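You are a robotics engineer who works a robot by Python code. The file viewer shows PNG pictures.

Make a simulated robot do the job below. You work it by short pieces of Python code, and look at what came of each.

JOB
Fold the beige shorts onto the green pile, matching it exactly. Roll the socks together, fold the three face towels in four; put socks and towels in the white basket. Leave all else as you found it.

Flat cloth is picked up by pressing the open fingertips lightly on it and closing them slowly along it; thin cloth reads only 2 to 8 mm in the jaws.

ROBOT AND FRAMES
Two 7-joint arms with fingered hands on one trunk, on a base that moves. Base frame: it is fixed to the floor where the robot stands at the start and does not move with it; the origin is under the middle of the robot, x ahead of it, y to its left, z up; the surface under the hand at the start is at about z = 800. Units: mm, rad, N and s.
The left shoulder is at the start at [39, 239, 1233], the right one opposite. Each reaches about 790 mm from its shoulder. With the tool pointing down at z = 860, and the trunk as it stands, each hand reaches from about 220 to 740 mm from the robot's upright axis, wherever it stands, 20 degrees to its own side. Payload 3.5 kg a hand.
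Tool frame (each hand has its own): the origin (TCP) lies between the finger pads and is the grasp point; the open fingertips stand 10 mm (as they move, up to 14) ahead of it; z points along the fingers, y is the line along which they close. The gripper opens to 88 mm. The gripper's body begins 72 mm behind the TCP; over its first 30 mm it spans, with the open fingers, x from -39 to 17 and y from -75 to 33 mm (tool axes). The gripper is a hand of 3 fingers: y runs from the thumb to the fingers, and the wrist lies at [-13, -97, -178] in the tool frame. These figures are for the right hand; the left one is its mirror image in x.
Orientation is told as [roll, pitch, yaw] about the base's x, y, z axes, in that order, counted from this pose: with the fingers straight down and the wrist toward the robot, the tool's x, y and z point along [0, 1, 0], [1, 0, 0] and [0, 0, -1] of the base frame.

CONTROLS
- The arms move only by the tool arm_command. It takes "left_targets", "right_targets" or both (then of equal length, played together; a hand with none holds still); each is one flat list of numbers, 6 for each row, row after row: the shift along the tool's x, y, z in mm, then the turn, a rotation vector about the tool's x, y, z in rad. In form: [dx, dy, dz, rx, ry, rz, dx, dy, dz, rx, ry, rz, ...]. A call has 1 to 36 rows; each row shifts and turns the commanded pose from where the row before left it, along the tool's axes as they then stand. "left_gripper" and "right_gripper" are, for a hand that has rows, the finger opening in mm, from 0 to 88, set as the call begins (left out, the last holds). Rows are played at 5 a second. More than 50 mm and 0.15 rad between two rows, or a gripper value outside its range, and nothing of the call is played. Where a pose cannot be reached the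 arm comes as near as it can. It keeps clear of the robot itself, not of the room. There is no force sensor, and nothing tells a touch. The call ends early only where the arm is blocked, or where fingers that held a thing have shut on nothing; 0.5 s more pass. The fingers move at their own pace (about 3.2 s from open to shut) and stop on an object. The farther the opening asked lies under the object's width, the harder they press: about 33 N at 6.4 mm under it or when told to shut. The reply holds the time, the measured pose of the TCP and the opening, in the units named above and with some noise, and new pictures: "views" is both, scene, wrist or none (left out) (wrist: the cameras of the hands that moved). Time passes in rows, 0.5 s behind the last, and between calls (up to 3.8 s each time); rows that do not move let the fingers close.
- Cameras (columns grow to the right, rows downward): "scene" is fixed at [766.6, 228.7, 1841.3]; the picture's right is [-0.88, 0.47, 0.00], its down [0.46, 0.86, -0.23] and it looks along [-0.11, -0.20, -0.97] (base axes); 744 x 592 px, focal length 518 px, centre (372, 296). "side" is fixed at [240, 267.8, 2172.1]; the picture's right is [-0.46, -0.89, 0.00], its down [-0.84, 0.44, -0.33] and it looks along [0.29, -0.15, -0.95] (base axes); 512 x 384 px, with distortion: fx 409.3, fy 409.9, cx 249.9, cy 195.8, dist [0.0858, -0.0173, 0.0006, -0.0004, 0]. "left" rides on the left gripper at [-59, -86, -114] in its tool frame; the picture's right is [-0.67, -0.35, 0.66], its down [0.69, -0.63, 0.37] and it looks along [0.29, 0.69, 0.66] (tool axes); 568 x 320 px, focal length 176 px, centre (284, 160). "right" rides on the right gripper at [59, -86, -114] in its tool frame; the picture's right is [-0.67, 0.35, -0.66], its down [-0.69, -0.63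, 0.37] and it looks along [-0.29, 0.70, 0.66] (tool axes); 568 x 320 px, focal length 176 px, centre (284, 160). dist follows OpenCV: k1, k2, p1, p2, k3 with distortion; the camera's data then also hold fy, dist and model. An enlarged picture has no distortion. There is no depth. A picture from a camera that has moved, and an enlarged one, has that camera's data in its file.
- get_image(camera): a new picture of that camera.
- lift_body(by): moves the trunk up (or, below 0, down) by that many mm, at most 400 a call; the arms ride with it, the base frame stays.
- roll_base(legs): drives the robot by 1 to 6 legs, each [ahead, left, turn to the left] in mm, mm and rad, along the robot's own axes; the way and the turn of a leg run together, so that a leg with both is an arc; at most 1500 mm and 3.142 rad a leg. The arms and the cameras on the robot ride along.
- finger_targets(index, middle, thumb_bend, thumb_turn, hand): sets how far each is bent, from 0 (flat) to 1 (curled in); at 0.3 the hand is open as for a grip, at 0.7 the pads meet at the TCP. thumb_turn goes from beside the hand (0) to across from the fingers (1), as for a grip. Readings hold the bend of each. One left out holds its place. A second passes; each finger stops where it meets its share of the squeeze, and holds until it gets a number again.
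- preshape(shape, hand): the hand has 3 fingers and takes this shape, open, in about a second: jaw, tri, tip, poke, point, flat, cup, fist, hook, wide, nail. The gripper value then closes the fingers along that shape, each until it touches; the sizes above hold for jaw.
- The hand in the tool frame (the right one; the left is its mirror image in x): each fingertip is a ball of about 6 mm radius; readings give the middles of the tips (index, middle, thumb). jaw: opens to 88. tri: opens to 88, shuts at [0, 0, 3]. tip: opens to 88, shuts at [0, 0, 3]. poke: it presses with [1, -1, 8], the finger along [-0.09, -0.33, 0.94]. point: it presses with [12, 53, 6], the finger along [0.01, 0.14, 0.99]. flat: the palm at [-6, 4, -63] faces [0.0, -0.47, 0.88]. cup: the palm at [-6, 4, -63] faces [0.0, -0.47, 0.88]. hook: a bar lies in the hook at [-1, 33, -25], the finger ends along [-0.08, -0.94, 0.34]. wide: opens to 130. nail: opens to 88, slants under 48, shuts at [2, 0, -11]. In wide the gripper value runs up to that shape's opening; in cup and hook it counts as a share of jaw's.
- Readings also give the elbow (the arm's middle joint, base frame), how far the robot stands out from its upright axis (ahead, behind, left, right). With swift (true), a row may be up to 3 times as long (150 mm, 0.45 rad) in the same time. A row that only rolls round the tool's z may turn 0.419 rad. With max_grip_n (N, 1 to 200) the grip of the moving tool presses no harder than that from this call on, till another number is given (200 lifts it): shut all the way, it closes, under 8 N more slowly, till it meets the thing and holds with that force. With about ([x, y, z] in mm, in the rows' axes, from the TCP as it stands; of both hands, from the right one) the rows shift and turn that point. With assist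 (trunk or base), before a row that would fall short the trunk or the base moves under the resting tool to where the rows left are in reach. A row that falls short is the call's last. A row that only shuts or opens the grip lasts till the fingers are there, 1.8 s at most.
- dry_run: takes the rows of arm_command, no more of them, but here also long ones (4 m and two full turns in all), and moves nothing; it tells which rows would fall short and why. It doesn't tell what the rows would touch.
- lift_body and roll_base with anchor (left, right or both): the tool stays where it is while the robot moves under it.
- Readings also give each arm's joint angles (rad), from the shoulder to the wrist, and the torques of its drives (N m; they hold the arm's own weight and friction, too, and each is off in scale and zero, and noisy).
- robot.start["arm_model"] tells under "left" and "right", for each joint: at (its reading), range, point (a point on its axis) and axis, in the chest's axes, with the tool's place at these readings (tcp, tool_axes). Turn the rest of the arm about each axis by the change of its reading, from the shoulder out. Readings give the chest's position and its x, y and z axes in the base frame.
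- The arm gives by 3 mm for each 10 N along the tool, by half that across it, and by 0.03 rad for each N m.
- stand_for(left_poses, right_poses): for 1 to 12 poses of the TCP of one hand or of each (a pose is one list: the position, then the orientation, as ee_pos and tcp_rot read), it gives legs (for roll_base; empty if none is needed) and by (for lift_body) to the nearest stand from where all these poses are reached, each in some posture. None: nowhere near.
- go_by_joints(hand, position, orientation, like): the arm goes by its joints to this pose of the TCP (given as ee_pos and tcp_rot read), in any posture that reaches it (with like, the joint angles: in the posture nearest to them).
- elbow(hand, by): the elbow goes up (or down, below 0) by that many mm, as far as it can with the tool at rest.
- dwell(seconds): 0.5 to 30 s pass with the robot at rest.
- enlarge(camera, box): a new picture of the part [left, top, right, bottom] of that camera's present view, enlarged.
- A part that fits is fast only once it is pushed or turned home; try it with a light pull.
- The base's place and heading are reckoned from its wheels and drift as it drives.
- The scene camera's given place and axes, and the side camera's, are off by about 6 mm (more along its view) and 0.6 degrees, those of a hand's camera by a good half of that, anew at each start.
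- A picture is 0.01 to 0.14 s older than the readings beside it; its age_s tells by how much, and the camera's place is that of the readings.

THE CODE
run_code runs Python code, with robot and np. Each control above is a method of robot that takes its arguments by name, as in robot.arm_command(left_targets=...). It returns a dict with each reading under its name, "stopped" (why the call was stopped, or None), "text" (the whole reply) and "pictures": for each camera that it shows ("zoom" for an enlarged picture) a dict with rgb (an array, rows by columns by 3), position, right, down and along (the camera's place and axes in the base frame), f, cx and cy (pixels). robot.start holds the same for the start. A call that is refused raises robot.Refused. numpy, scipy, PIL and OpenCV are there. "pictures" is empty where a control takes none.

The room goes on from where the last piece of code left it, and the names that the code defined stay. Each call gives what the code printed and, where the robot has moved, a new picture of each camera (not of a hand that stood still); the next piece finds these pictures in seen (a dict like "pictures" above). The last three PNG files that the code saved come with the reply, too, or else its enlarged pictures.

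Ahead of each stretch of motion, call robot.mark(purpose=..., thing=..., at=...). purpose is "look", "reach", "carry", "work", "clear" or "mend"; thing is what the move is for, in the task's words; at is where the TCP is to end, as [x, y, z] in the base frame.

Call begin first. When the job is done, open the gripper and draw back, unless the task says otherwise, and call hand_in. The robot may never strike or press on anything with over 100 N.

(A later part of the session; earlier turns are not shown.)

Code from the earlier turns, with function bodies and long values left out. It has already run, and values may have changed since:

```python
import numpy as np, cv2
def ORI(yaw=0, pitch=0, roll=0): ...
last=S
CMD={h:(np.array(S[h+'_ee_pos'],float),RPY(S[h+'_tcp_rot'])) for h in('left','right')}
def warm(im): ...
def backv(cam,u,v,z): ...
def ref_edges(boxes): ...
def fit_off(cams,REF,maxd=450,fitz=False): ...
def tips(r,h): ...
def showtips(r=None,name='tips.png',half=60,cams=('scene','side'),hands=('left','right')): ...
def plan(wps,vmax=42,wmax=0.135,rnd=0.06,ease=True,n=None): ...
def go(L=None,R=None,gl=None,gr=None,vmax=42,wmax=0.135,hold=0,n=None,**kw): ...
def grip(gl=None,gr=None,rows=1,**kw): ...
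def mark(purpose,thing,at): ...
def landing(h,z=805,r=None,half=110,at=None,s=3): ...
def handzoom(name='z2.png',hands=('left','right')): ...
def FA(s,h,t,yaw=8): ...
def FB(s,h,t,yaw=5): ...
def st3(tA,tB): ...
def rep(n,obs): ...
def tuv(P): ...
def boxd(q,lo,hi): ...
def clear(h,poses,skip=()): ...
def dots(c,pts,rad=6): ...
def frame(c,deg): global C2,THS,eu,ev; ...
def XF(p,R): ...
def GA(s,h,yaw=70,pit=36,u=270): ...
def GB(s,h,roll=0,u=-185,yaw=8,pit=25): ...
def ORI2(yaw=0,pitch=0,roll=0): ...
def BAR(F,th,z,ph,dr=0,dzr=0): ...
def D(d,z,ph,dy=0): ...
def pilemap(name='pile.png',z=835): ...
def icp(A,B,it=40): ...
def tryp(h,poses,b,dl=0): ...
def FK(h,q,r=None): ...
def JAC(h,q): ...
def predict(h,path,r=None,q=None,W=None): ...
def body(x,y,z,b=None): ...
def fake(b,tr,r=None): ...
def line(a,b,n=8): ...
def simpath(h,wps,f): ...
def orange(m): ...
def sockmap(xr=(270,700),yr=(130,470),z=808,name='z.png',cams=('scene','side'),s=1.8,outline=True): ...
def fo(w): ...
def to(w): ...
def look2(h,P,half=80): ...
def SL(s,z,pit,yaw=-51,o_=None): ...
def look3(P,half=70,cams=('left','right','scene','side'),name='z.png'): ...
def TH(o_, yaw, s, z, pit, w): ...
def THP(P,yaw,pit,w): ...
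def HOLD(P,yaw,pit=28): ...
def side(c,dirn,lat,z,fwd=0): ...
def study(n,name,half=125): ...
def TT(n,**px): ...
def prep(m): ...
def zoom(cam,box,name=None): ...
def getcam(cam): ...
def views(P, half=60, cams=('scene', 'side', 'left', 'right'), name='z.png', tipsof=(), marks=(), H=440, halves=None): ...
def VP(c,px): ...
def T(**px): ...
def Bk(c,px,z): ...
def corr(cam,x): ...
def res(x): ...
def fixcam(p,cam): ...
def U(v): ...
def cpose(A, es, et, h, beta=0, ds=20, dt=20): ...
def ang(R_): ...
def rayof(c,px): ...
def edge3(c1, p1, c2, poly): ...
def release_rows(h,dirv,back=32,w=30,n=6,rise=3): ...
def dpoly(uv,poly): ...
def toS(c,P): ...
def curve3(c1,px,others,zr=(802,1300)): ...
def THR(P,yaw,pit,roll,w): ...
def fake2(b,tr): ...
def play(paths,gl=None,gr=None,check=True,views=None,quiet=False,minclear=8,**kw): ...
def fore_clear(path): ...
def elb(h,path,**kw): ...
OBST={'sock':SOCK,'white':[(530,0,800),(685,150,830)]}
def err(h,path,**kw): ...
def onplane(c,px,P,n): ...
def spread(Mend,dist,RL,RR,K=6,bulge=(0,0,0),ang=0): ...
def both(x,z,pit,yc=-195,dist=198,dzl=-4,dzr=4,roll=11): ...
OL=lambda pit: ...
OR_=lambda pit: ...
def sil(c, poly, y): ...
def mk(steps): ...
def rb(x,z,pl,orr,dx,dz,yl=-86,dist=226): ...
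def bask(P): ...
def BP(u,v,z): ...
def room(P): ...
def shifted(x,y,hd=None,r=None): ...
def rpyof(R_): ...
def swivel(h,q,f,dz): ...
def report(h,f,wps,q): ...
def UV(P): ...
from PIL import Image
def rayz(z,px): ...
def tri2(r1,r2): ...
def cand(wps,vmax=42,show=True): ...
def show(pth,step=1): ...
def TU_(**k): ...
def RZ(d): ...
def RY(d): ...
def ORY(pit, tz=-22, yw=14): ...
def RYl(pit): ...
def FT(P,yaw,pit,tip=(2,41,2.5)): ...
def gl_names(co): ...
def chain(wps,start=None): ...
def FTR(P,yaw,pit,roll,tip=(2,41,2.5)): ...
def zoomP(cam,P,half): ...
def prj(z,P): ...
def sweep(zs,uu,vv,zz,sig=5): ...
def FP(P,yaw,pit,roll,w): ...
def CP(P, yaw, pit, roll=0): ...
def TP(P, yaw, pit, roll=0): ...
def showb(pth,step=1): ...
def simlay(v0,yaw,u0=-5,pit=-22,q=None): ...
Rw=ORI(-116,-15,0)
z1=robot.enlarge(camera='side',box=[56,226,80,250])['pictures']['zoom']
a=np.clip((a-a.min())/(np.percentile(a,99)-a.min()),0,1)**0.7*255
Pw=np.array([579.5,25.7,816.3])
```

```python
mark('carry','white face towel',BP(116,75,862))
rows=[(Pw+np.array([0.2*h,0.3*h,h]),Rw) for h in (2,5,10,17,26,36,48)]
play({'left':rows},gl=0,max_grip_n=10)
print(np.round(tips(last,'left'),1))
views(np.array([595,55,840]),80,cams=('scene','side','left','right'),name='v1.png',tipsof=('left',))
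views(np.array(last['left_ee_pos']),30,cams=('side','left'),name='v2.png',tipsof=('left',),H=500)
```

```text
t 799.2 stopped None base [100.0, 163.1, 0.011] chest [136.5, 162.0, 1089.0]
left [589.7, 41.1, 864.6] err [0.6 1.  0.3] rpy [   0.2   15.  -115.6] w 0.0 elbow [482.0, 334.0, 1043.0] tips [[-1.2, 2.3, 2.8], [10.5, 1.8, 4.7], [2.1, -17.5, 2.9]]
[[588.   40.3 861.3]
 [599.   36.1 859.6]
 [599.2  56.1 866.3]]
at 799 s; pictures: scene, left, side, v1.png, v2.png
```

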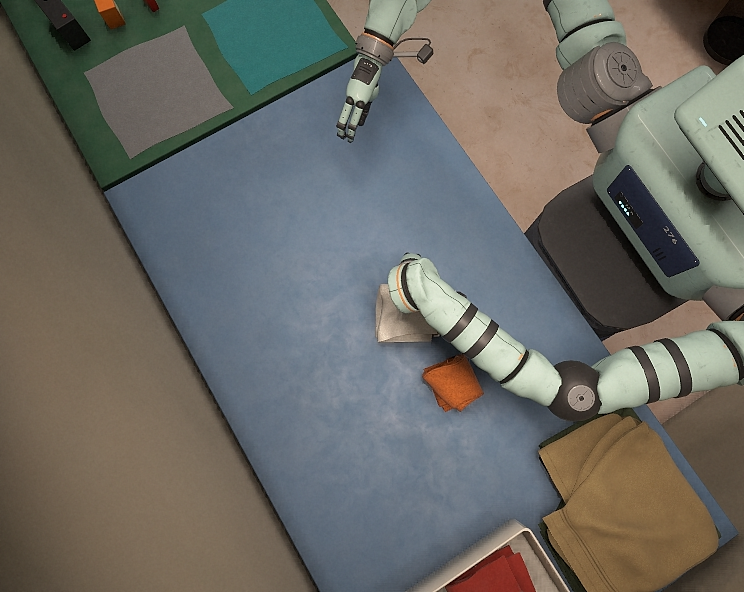

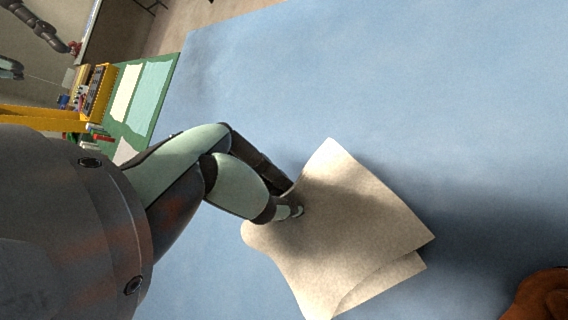

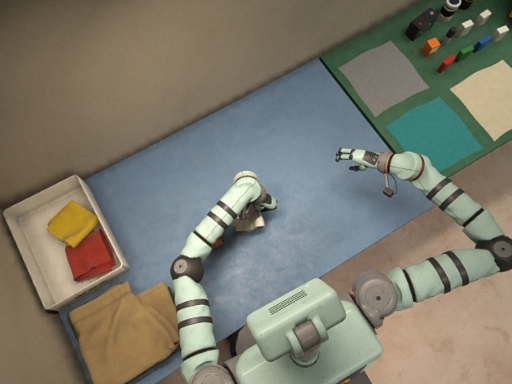

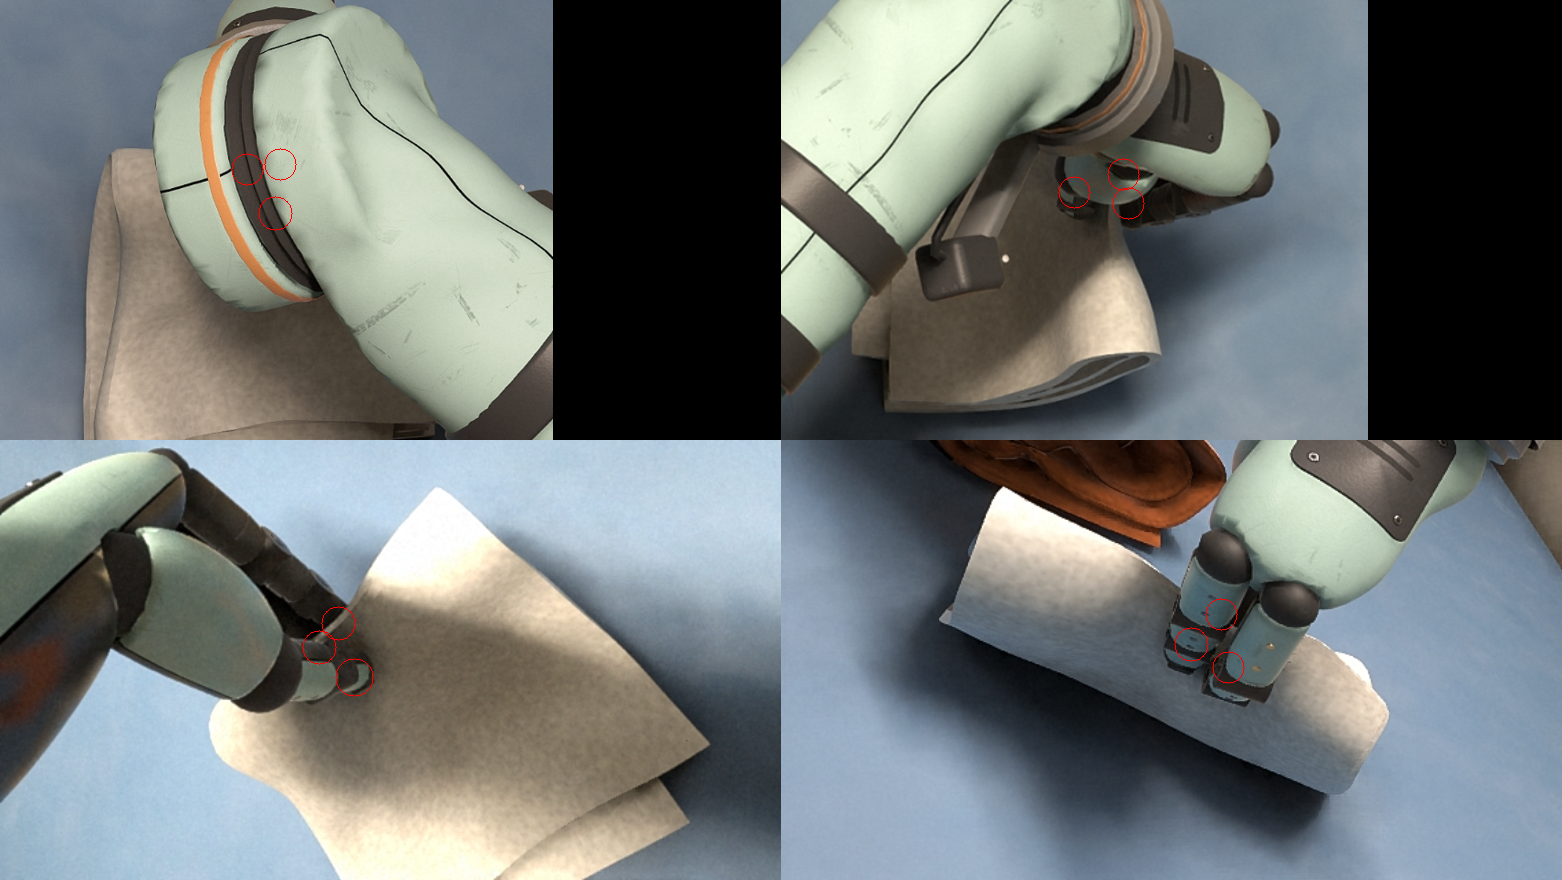

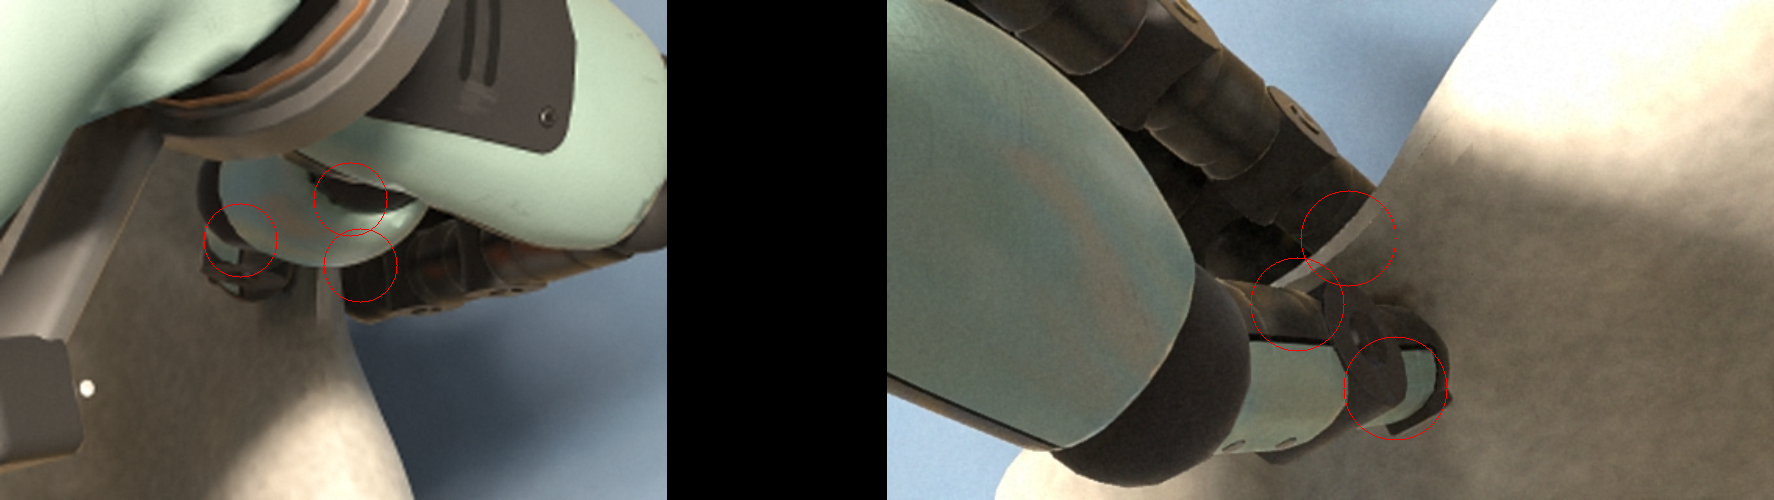

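```python
wps=[(np.array([597,65,915]),ORI(-114,-17,0)),(np.array([603,110,985]),ORI(-96,-22,0))]
pth=plan({'left':wps},24,0.11)['left']
print(len(pth),elb('left',pth),err('left',pth))
play({'left':pth},gl=0,max_grip_n=10)
views(np.array([603,135,930]),95,cams=('scene','side','left','right'),name='v1.png',tipsof=('left',),H=480)
```

```text
8 ('elbow end', [494.0, 385.0, 1131.0], 'q', [1.84, 0.43, -1.11, 1.27, 2.3, -1.85, 0.14], 'min clear', [('sock', (150, 0, 'elbow')), ('pile', (157, 0, 'elbow'))]) 0.3
t 801.3 stopped None base [100.0, 163.1, 0.011] chest [136.7, 162.2, 1089.0]
left [603.2, 111.5, 985.7] err [0.2 1.5 0.7] rpy [ -0.2  21.9 -95.9] w 0.0 elbow [493.0, 390.0, 1133.0] tips [[-5.3, 1.0, 3.1], [10.5, 1.8, 4.7], [2.9, -17.9, 3.6]]
at 802 s; pictures: scene, left, side, v1.png
```

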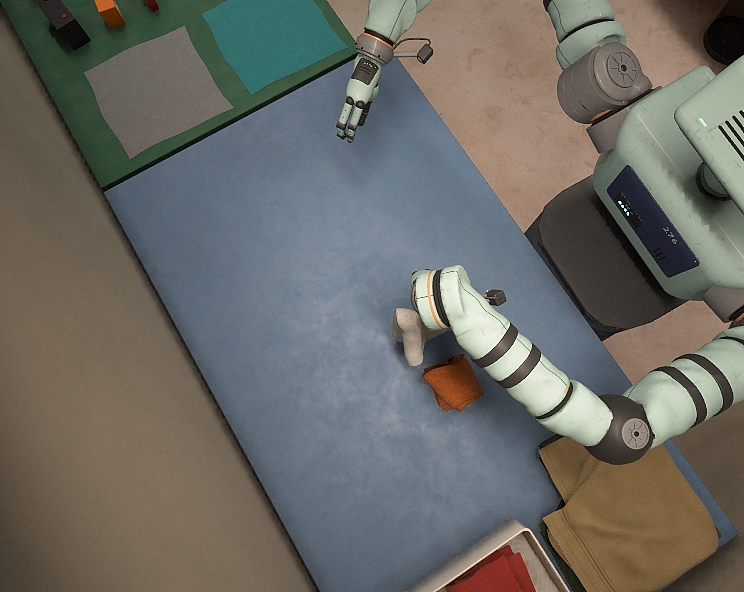

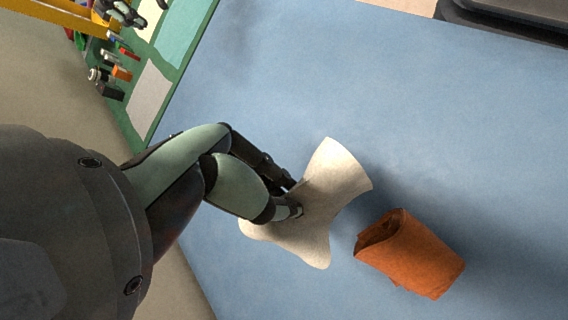

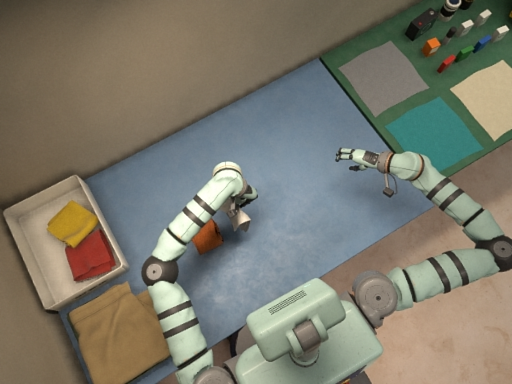

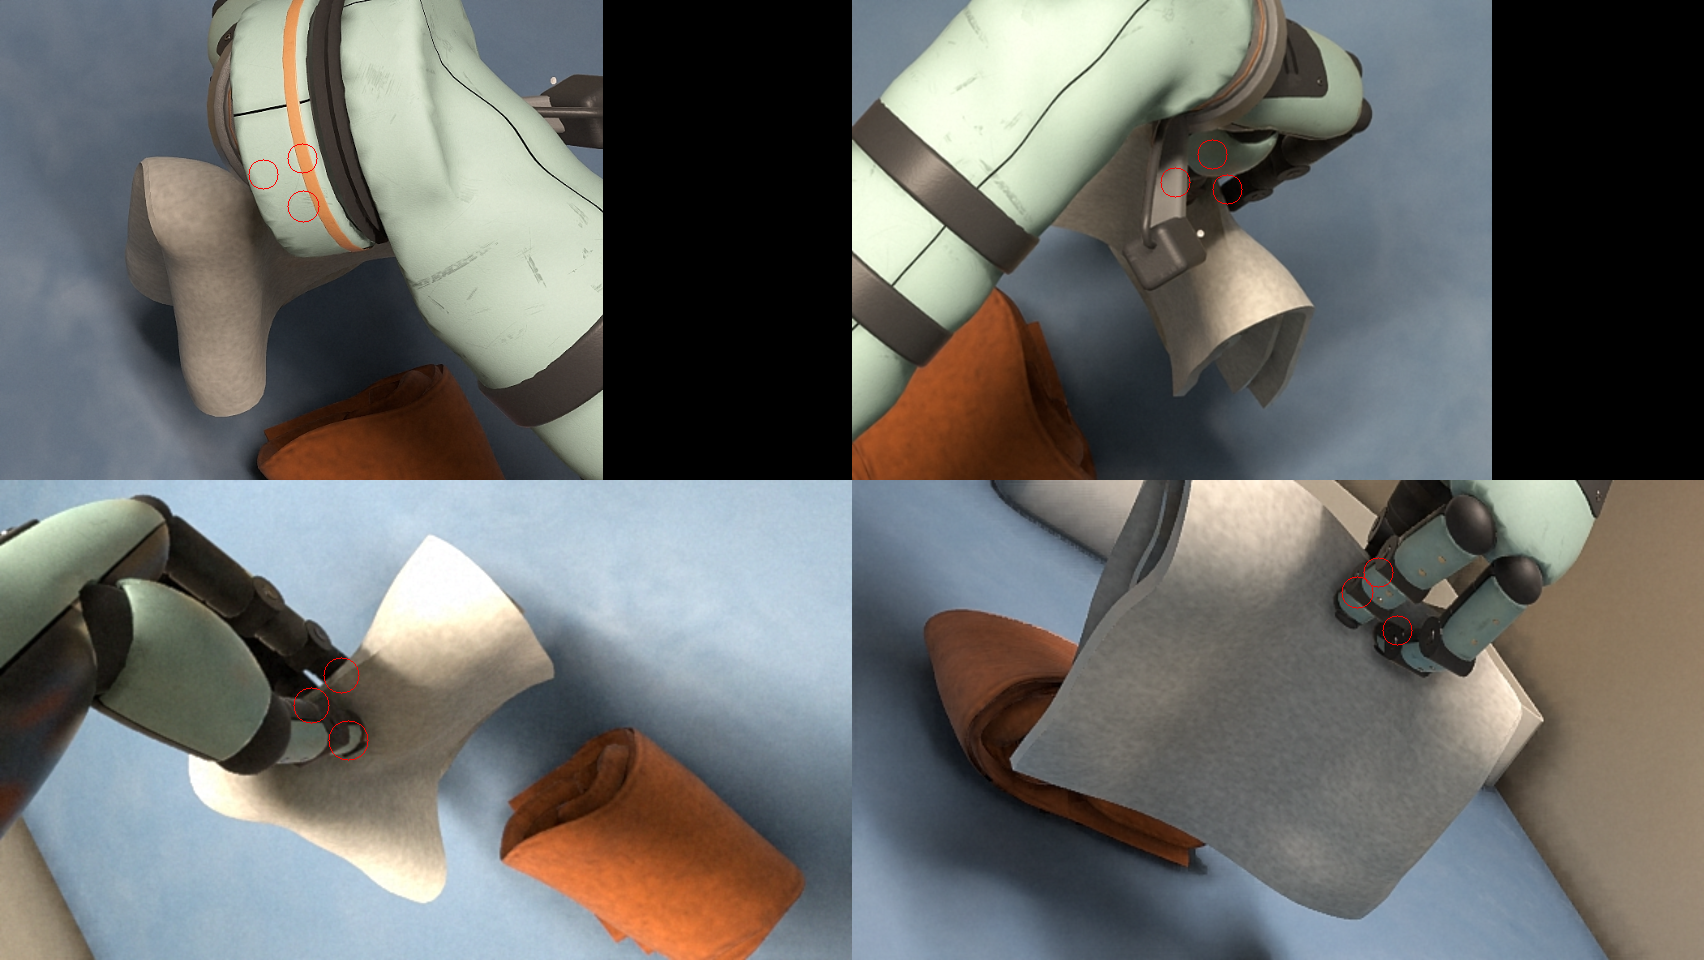

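```python
pm=np.array(last['left_ee_pos']); Yw=RZ(-96)
def rel_(**k):
    P,e=T(**k); return np.round(Yw.T@(P-pm)).astype(int).tolist(),e
print('L4 finger open',rel_(side=(1266,407),right=(1012,765)))
print('finger tube',rel_(scene=(145,300),right=(1360,916)))
print('L1 thumb open',rel_(side=(1177,395),left=(553,677)))
print('thumb tube',rel_(scene=(222,415),left=(432,900)))
print('apex open',rel_(side=(1313,307),left=(431,536)))
print('apex tube',rel_(scene=(143,160),left=(190,770),right=(1520,705)))
vW=84
wps=[(np.array([612,320,1022]),ORI(-42,-25,0)),(BP(-2,vW-75,1018),ORI(-2,-28,0)),(BP(10,vW-5,1000),ORI(6,-28,0)),(BP(16,vW,980),ORI(6,-28,0))]
pthA=plan({'left':wps},42,0.135)['left']
wpsB=[(BP(50,vW,962),ORI(6,-28,0)),(BP(88,vW,915),ORI(6,-27,0)),(BP(122,vW,868),ORI(6,-24,0))]
pthB=chain(wpsB,pthA[-1])
e=elb('left',pthA+pthB); print(len(pthA),e,err('left',pthA+pthB),clear('left',pthA+pthB))
showb(pthA+pthB,3)
```

```text
L4 finger open ([-7, -58, -132], [1.4, 1.4])
finger tube ([-11, 61, -130], [3.7, 3.7])
L1 thumb open ([-40, -46, -113], [0.7, 0.7])
thumb tube ([-75, 52, -76], [2.6, 2.6])
apex open ([16, -56, -15], [1.7, 1.7])
apex tube ([14, 53, 7], [6.1, 6.1, 2.0])
17 ('elbow end', [438.0, 576.0, 1093.0], 'q', [1.53, 1.03, -1.33, 0.7, 2.1, -1.48, 0.51], 'min clear', [('wallL', (33, 15, 'elbow')), ('basket', (153, 40, 'fore2'))]) 0.4 (77, 40, 'thumb', 'basket')
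0 [603, 116, 986] q [1.84, 0.45, -1.11, 1.29, 2.3, -1.85, 0.17] elb [495, 392, 1132]
3 [607, 196, 1000] q [1.83, 0.72, -1.16, 1.51, 2.31, -1.8, 0.47] elb [483, 469, 1151]
6 [610, 284, 1016] q [1.85, 0.98, -1.22, 1.64, 2.33, -1.8, 0.74] elb [452, 537, 1173]
9 [615, 384, 1021] q [1.84, 1.23, -1.28, 1.67, 2.35, -1.82, 0.92] elb [406, 596, 1183]
12 [620, 496, 1018] q [1.8, 1.42, -1.33, 1.58, 2.36, -1.85, 1.02] elb [362, 635, 1183]
15 [632, 592, 987] q [1.69, 1.49, -1.36, 1.38, 2.29, -1.77, 0.91] elb [345, 650, 1168]
18 [642, 596, 976] q [1.67, 1.45, -1.36, 1.32, 2.27, -1.75, 0.87] elb [354, 646, 1163]
21 [655, 597, 969] q [1.66, 1.4, -1.36, 1.25, 2.26, -1.74, 0.84] elb [366, 639, 1158]
24 [668, 598, 962] q [1.65, 1.36, -1.36, 1.17, 2.25, -1.73, 0.81] elb [378, 631, 1152]
27 [682, 599, 944] q [1.63, 1.3, -1.35, 1.1, 2.22, -1.69, 0.76] elb [390, 623, 1142]
30 [696, 600, 927] q [1.6, 1.24, -1.35, 1.01, 2.19, -1.65, 0.71] elb [403, 614, 1132]
33 [710, 600, 909] q [1.58, 1.18, -1.34, 0.92, 2.17, -1.61, 0.65] elb [415, 603, 1120]
36 [723, 601, 892] q [1.55, 1.12, -1.34, 0.84, 2.14, -1.55, 0.6] elb [424, 593, 1109]
39 [735, 602, 874] q [1.53, 1.06, -1.33, 0.74, 2.11, -1.5, 0.53] elb [434, 581, 1097]
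40 [740, 602, 868] q [1.53, 1.03, -1.33, 0.7, 2.1, -1.48, 0.51] elb [438, 576, 1093]
at 802 s; pictures: none, as the robot has not moved
```

```python
vW=84
wps=[(np.array([618,320,1022]),ORI(-42,-24,0)),(BP(18,vW-75,1024),ORI(-4,-25,0)),(BP(31,vW-4,1012),ORI(2,-24,0)),(BP(32,vW,975),ORI(2,-24,0))]
pthA=plan({'left':wps},40,0.125)['left']
wpsB=[(BP(33,vW,950),ORI(2,-24,0)),(BP(54,vW,935),ORI(2,-24,0)),(BP(90,vW,908),ORI(2,-22,0)),(BP(119,vW,881),ORI(2,-19,0)),(BP(137,vW,862),ORI(2,-16,0))]
pthB=chain(wpsB,pthA[-1])
e=elb('left',pthA+pthB); print(len(pthA),e,err('left',pthA+pthB),clear('left',pthA+pthB))
assert e[-1][0][1][0]>=22
play({'left':pthA},gl=0,max_grip_n=10)
views(BP(20,vW,890),110,cams=('scene','side','left'),name='v1.png',tipsof=('left',),H=480)
```

```text
18 ('elbow end', [425.0, 593.0, 1088.0], 'q', [1.47, 1.09, -1.27, 0.82, 1.99, -1.29, 0.43], 'min clear', [('wallL', (32, 23, 'elbow')), ('basket', (142, 57, 'fore2'))]) 0.3 (74, 57, 'thumb', 'basket')
t 806.3 stopped None base [100.0, 163.1, 0.011] chest [136.2, 164.1, 1089.0]
left [648.6, 598.7, 973.7] err [-1.2  1.9 -1.3] rpy [-0.2 24.1  1.6] w 0.0 elbow [345.0, 653.0, 1158.0] tips [[-4.3, -0.8, 1.6], [10.4, 1.8, 4.6], [8.6, -16.7, 1.8]]
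at 806 s; pictures: scene, left, side, v1.png
```

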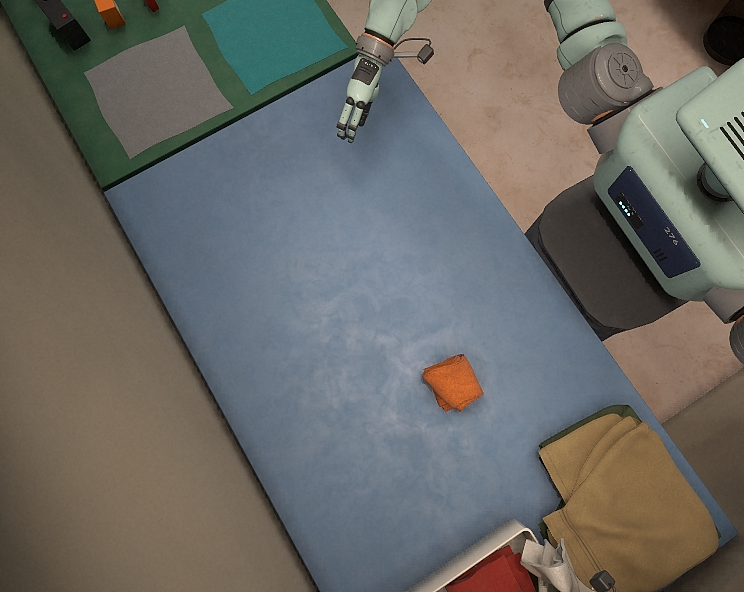

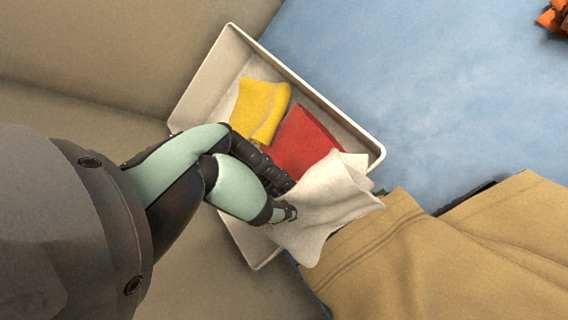

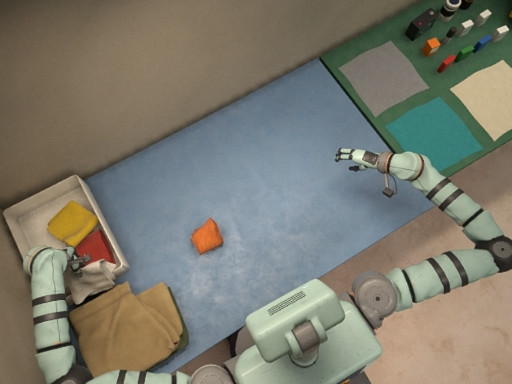

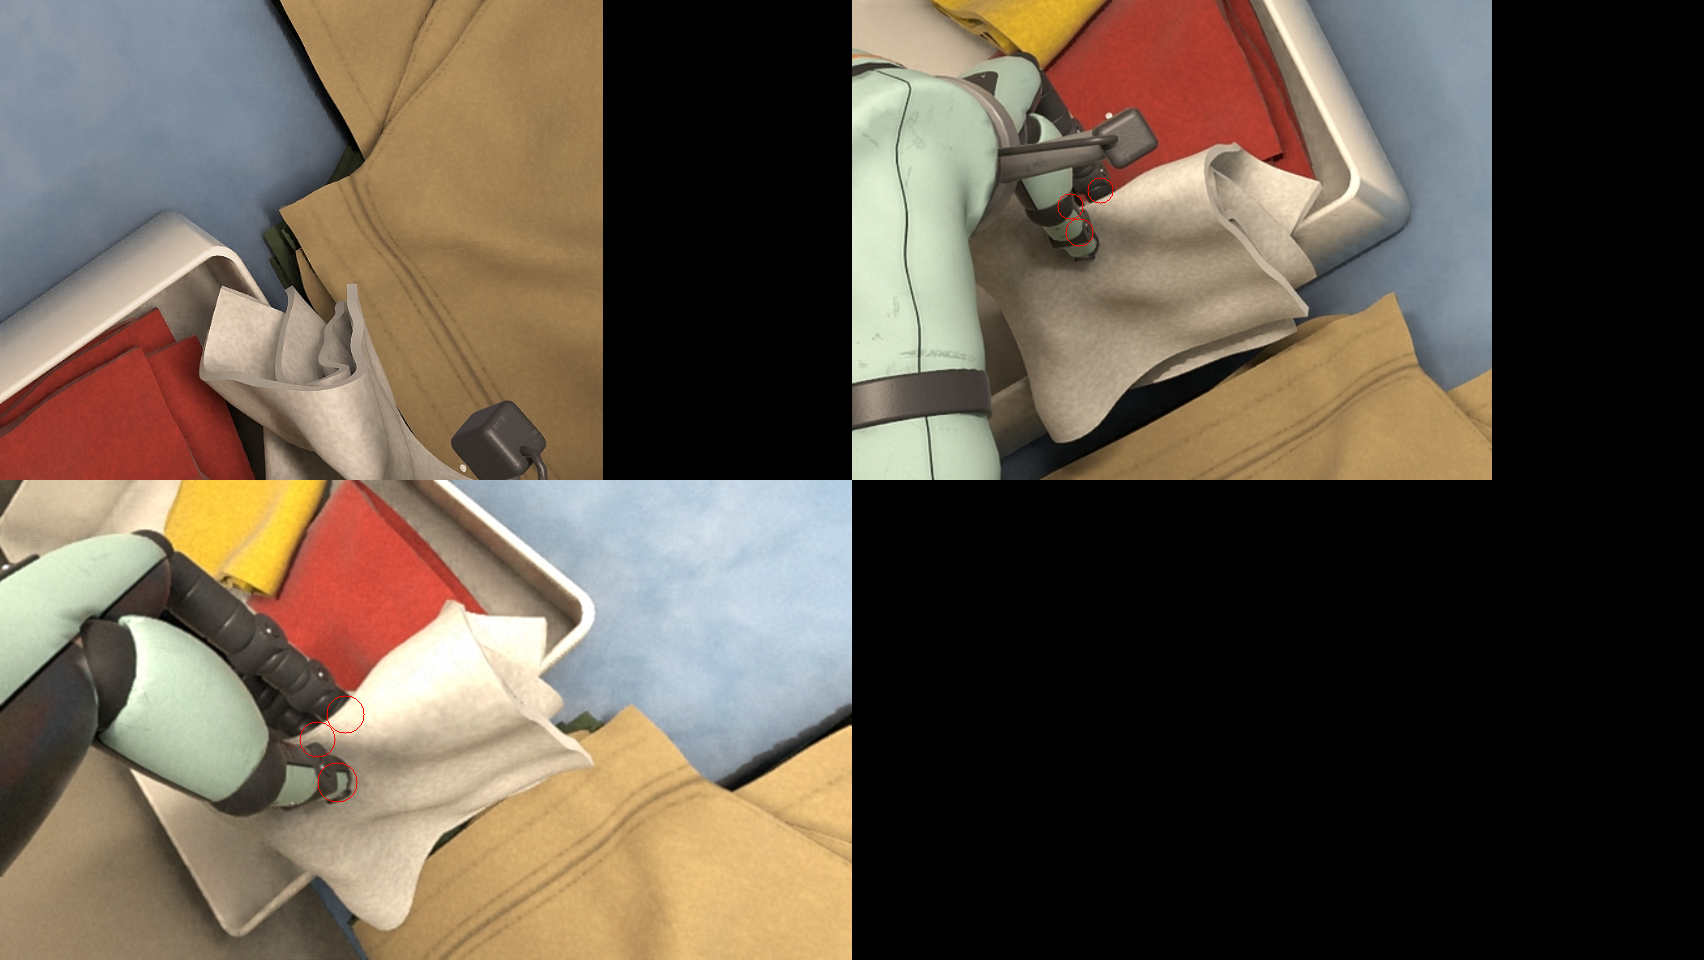

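```python
wpsB=[(BP(39,vW,953),ORI(2,-24,0)),(BP(58,vW,935),ORI(2,-24,0)),(BP(91,vW,909),ORI(2,-22,0)),(BP(119,vW,884),ORI(2,-19,0)),(BP(135,vW,868),ORI(2,-17,0))]
pthB=plan({'left':wpsB},13,0.08)['left']
print(len(pthB),elb('left',pthB),err('left',pthB),clear('left',pthB))
play({'left':pthB},gl=0,max_grip_n=7)
views(BP(75,vW,845),100,cams=('scene','side','left'),name='v1.png',tipsof=('left',),H=480)
```

```text
14 ('elbow end', [426.0, 593.0, 1089.0], 'q', [1.48, 1.09, -1.26, 0.81, 2.0, -1.34, 0.44], 'min clear', [('wallL', (32, 0, 'elbow')), ('basket', (148, 13, 'fore2'))]) 0.4 (77, 13, 'thumb', 'basket')
t 809.5 stopped None base [100.0, 163.1, 0.011] chest [136.2, 163.9, 1089.9]
left [752.2, 605.4, 867.3] err [-0.4  2.3 -0.7] rpy [-0.1 17.2  1.9] w 0.0 elbow [423.0, 595.0, 1093.0] tips [[-6.2, -1.9, 2.6], [10.4, 1.8, 5.9], [7.9, -17.2, 2.8]]
at 810 s; pictures: scene, left, side, v1.png
```

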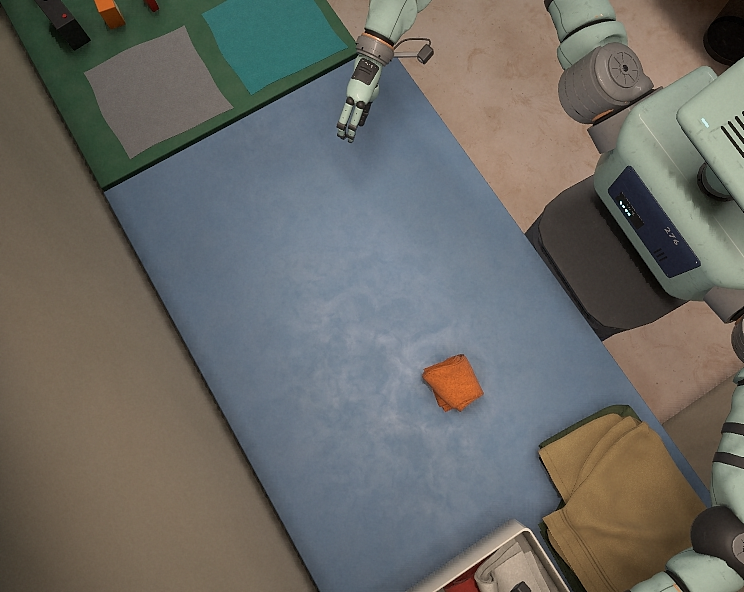

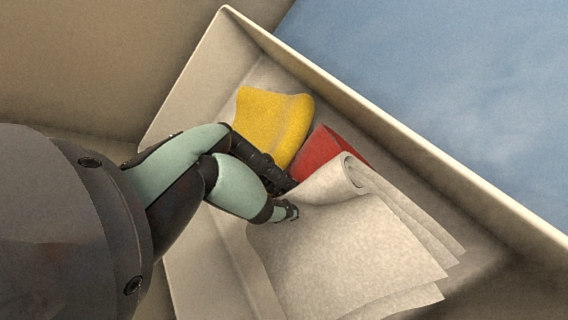

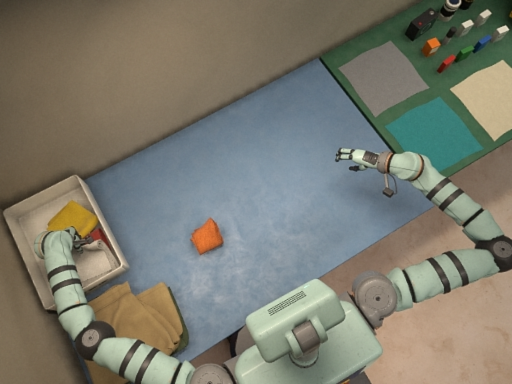

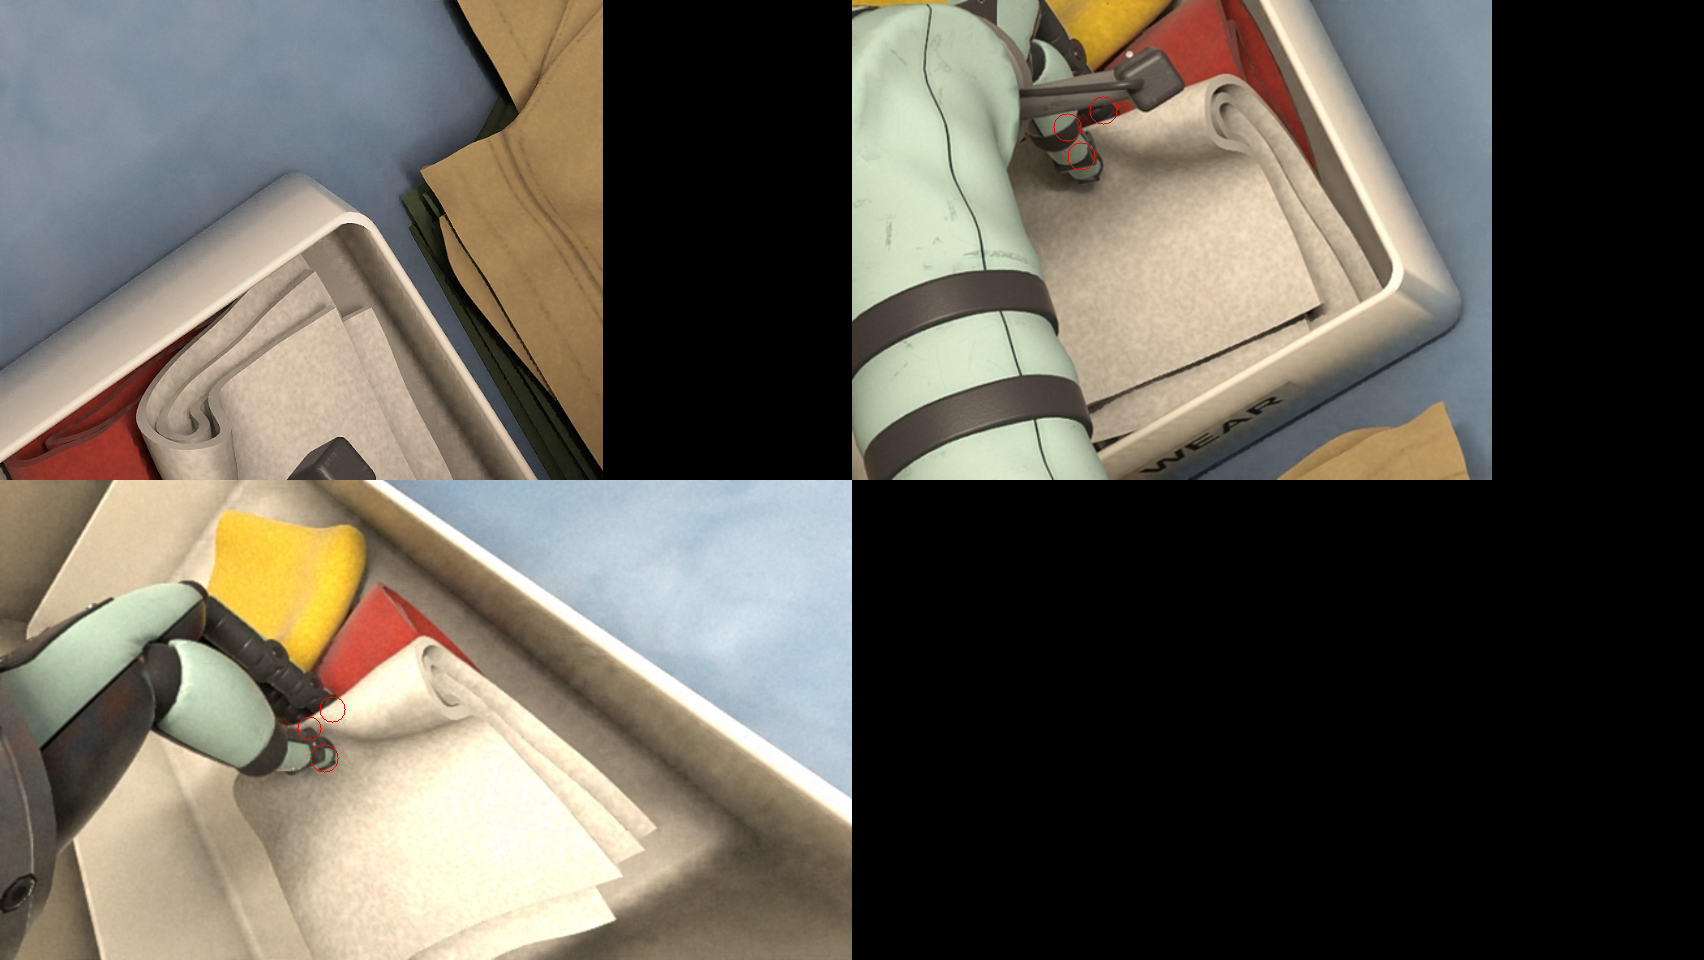

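```python
pc_,Rc_=CMD['left']
t0=pc_+Rc_@np.array([0,-17.2,2.8]); print(np.round(UV(t0)))
def TH2(P,yaw,pit,ty):
    R=ORI(yaw,pit,0); return (P-R@np.array([0,ty,2.8]),R)
dirn=RZ(3.5)[:,0]
rows=[]
for i in range(1,7):
    s=i/6
    rows.append(TH2(t0+dirn*15*s+np.array([0,0,-4*s]),2,-17+15*s,-17.5))
pe,Re=rows[-1]
rows+=[(pe+np.array([2,0,9]),Re),(pe+np.array([2,0,26]),Re),(pe+np.array([-2,-3,50]),Re)]
print([np.round(UV(p+R@np.array([0,17,3]))).tolist() for p,R in rows])
print(elb('left',rows),err('left',rows),clear('left',rows))
mark('clear','white face towel',rows[-1][0])
play({'left':rows},gl=22,max_grip_n=7)
views(BP(85,vW,845),100,cams=('scene','side','left'),name='v1.png',tipsof=('left',),H=480)
```

```text
[118.  84. 870.]
[[154.0, 84.0, 861.0], [156.0, 84.0, 862.0], [159.0, 84.0, 862.0], [162.0, 84.0, 863.0], [165.0, 84.0, 864.0], [167.0, 84.0, 865.0], [169.0, 83.0, 874.0], [169.0, 83.0, 891.0], [165.0, 81.0, 915.0]]
('elbow end', [389.0, 630.0, 1115.0], 'q', [1.48, 1.28, -1.26, 1.13, 1.82, -1.06, 0.54], 'min clear', [('wallL', (56, 8, 'elbow')), ('basket', (125, 5, 'w'))]) 0.3 (73, 5, 'thumb', 'basket')
t 812.3 stopped None base [100.0, 163.1, 0.011] chest [135.6, 163.8, 1090.0]
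left [764.9, 603.4, 918.1] err [-1.   2.4 -0.4] rpy [0.  2.  1.9] w 23.5 elbow [384.0, 632.0, 1118.0] tips [[-5.1, 17.2, 2.9], [9.1, 16.4, 3.3], [0.2, -17.8, 2.3]]
at 812 s; pictures: scene, left, side, v1.png
```

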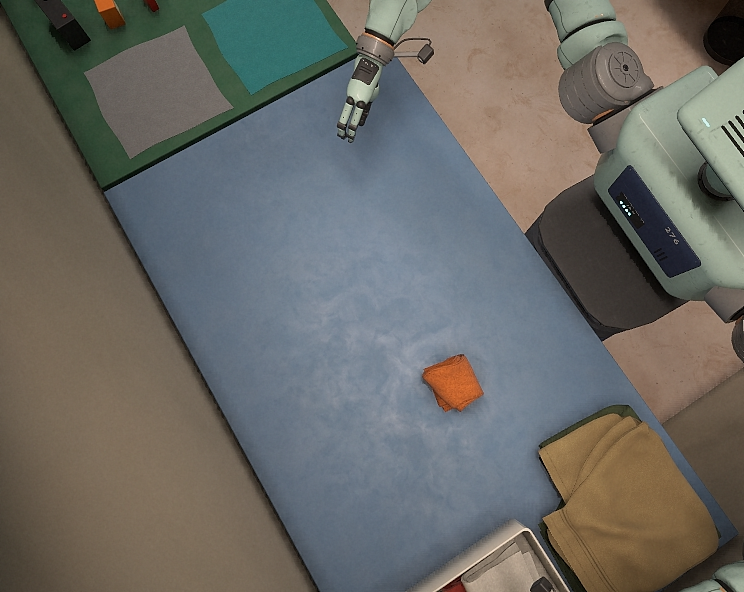

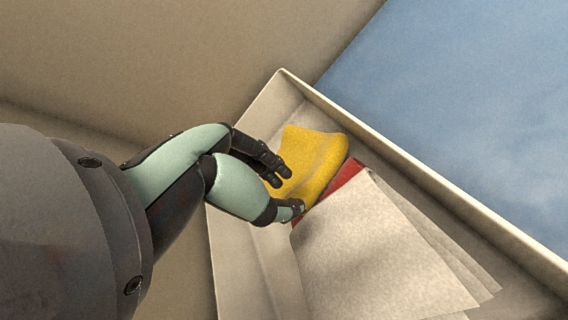

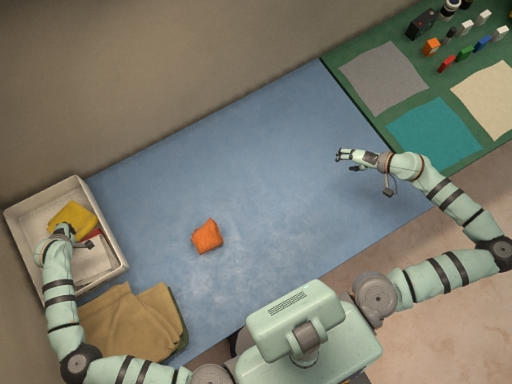

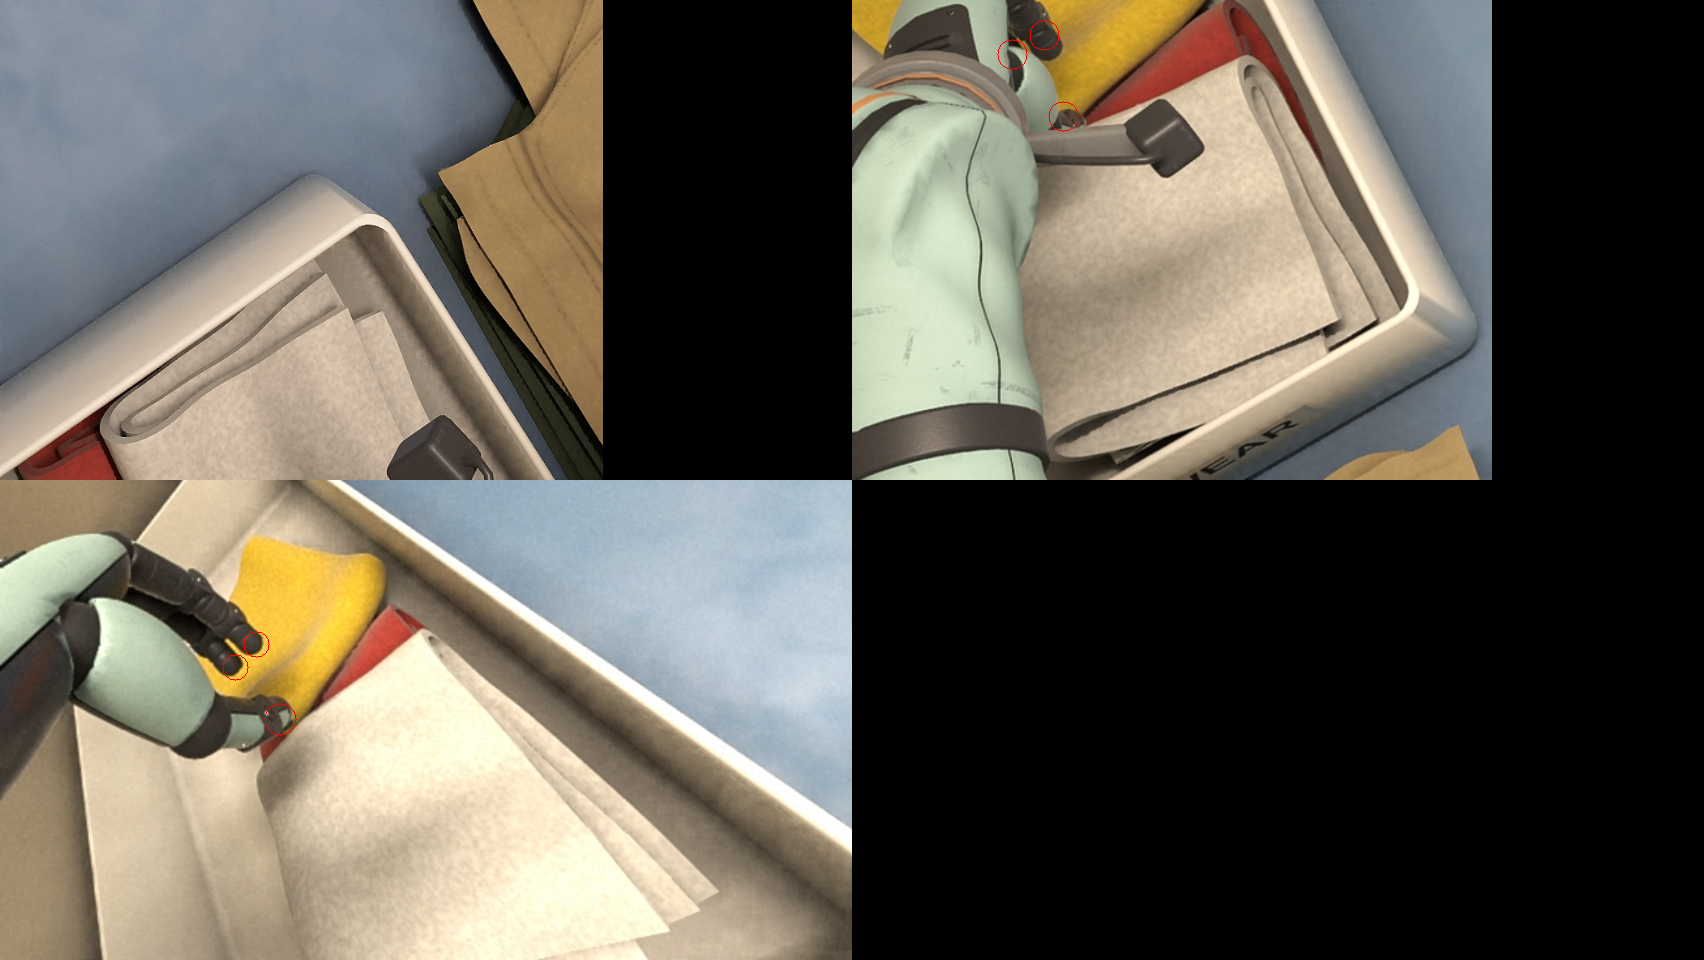

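```python
views(np.array([597,248,820]),70,cams=('scene','side','right'),name='v1.png',H=500)
```

```text
at 812 s; pictures: v1.png
```

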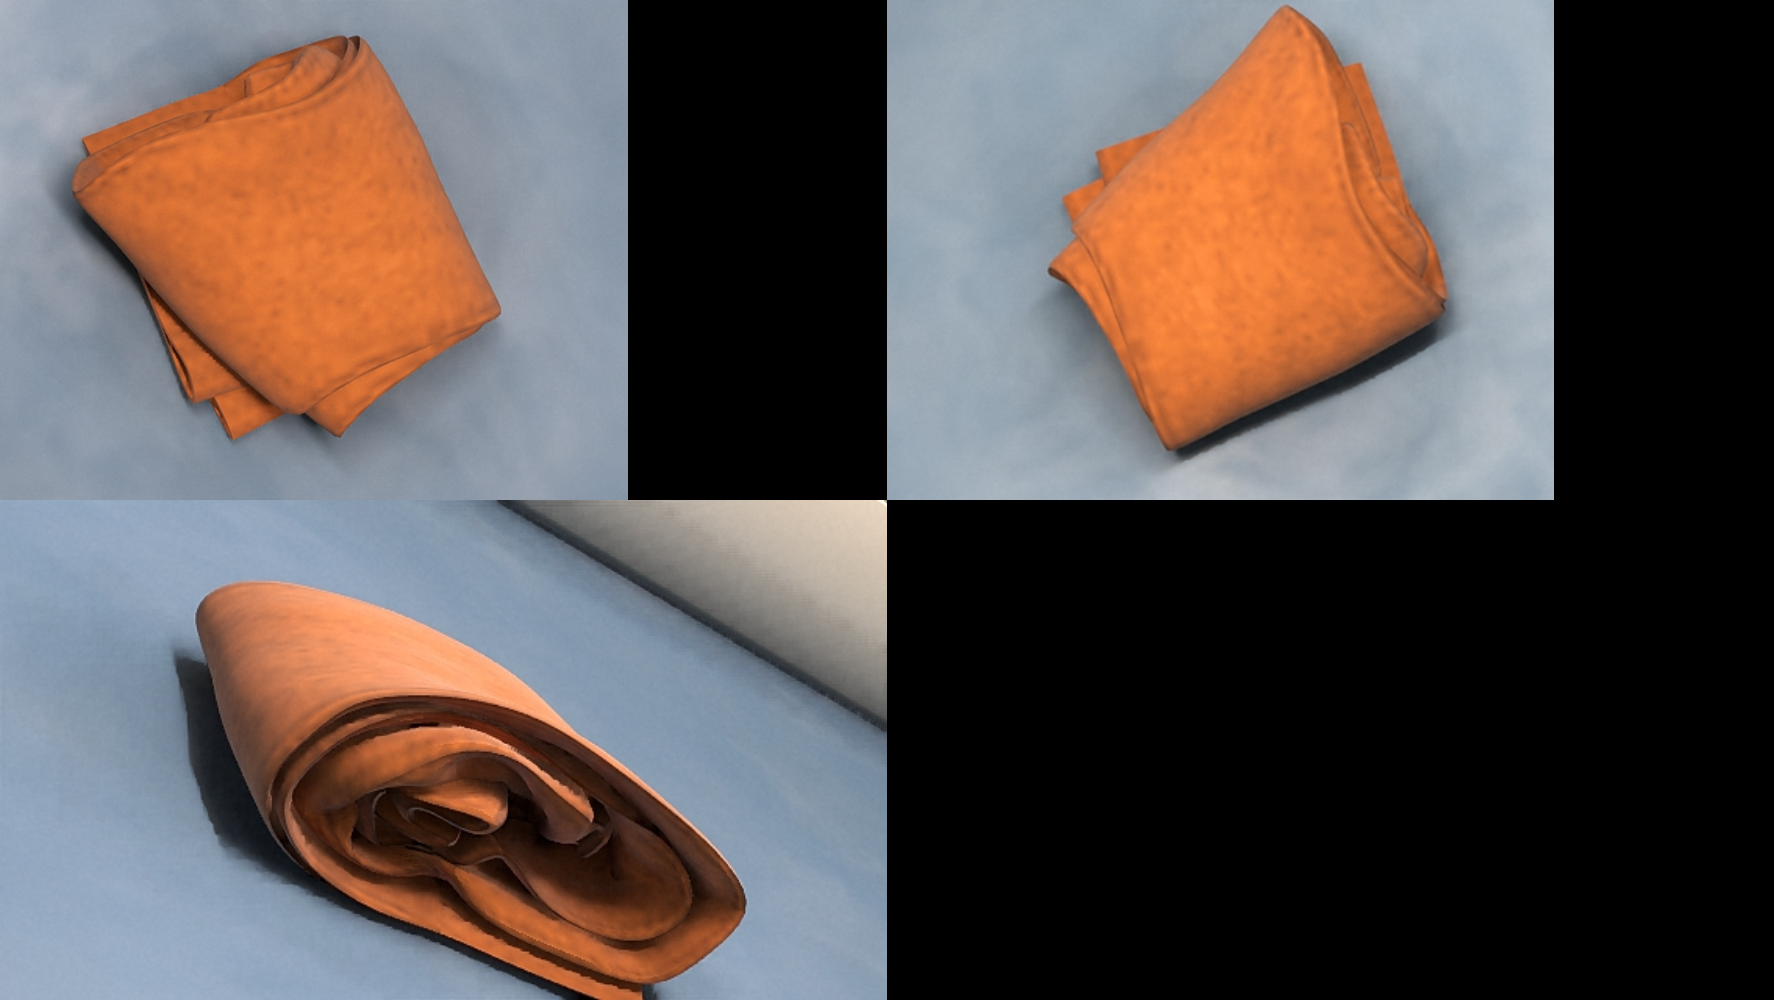

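```python
print('cuff -y',T(scene=(83,140),side=(1360,64)),'cuff1 +y',T(scene=(192,402),side=(1097,152)),'cuff2 +y',T(scene=(232,438),side=(1063,197)))
print('far -y',T(scene=(73,188),side=(1286,6),right=(744,905)),'far +y',T(scene=(290,414),side=(1073,233)),'inner +y',T(scene=(340,436),side=(1049,270)))
print('near -y',T(scene=(358,38),side=(1445,305),right=(268,795)),'near +y',T(scene=(500,314),side=(1168,448),right=(198,610)))
print('far mid',[np.round(Bk('scene',(180,325),z_)) for z_ in (820,830)],[np.round(Bk('side',(1165,128),z_)) for z_ in (820,830)],'cuffmid',np.round(Bk('scene',(145,285),803)))
print('near mid',[np.round(Bk('scene',(432,175),z_)) for z_ in (815,825)],[np.round(Bk('side',(1310,380),z_)) for z_ in (815,825)])
```

```text
cuff -y (array([636.8, 188.9, 796.9]), [0.4, 0.4]) cuff1 +y (array([646.7, 267.8, 802.4]), [0.6, 0.6]) cuff2 +y (array([640.9, 282.2, 796.1]), [0.6, 0.6])
far -y (array([650.2, 201.6, 840.7]), [2.0, 1.3, 0.8]) far +y (array([625.4, 283.5, 812.2]), [0.9, 0.9]) inner +y (array([617.1, 294.4, 818.7]), [0.5, 0.5])
near -y (array([556.8, 200.3, 814.8]), [1.2, 0.6, 0.7]) near +y (array([558.1, 287.1, 807.8]), [0.4, 0.1, 0.5])
far mid [array([641., 247., 820.]), array([642., 246., 830.])] [array([639., 248., 820.]), array([636., 248., 830.])] cuffmid [642. 233. 803.]
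near mid [array([557., 244., 815.]), array([559., 244., 825.])] [array([556., 243., 815.]), array([553., 243., 825.])]
at 812 s; pictures: none, as the robot has not moved
```

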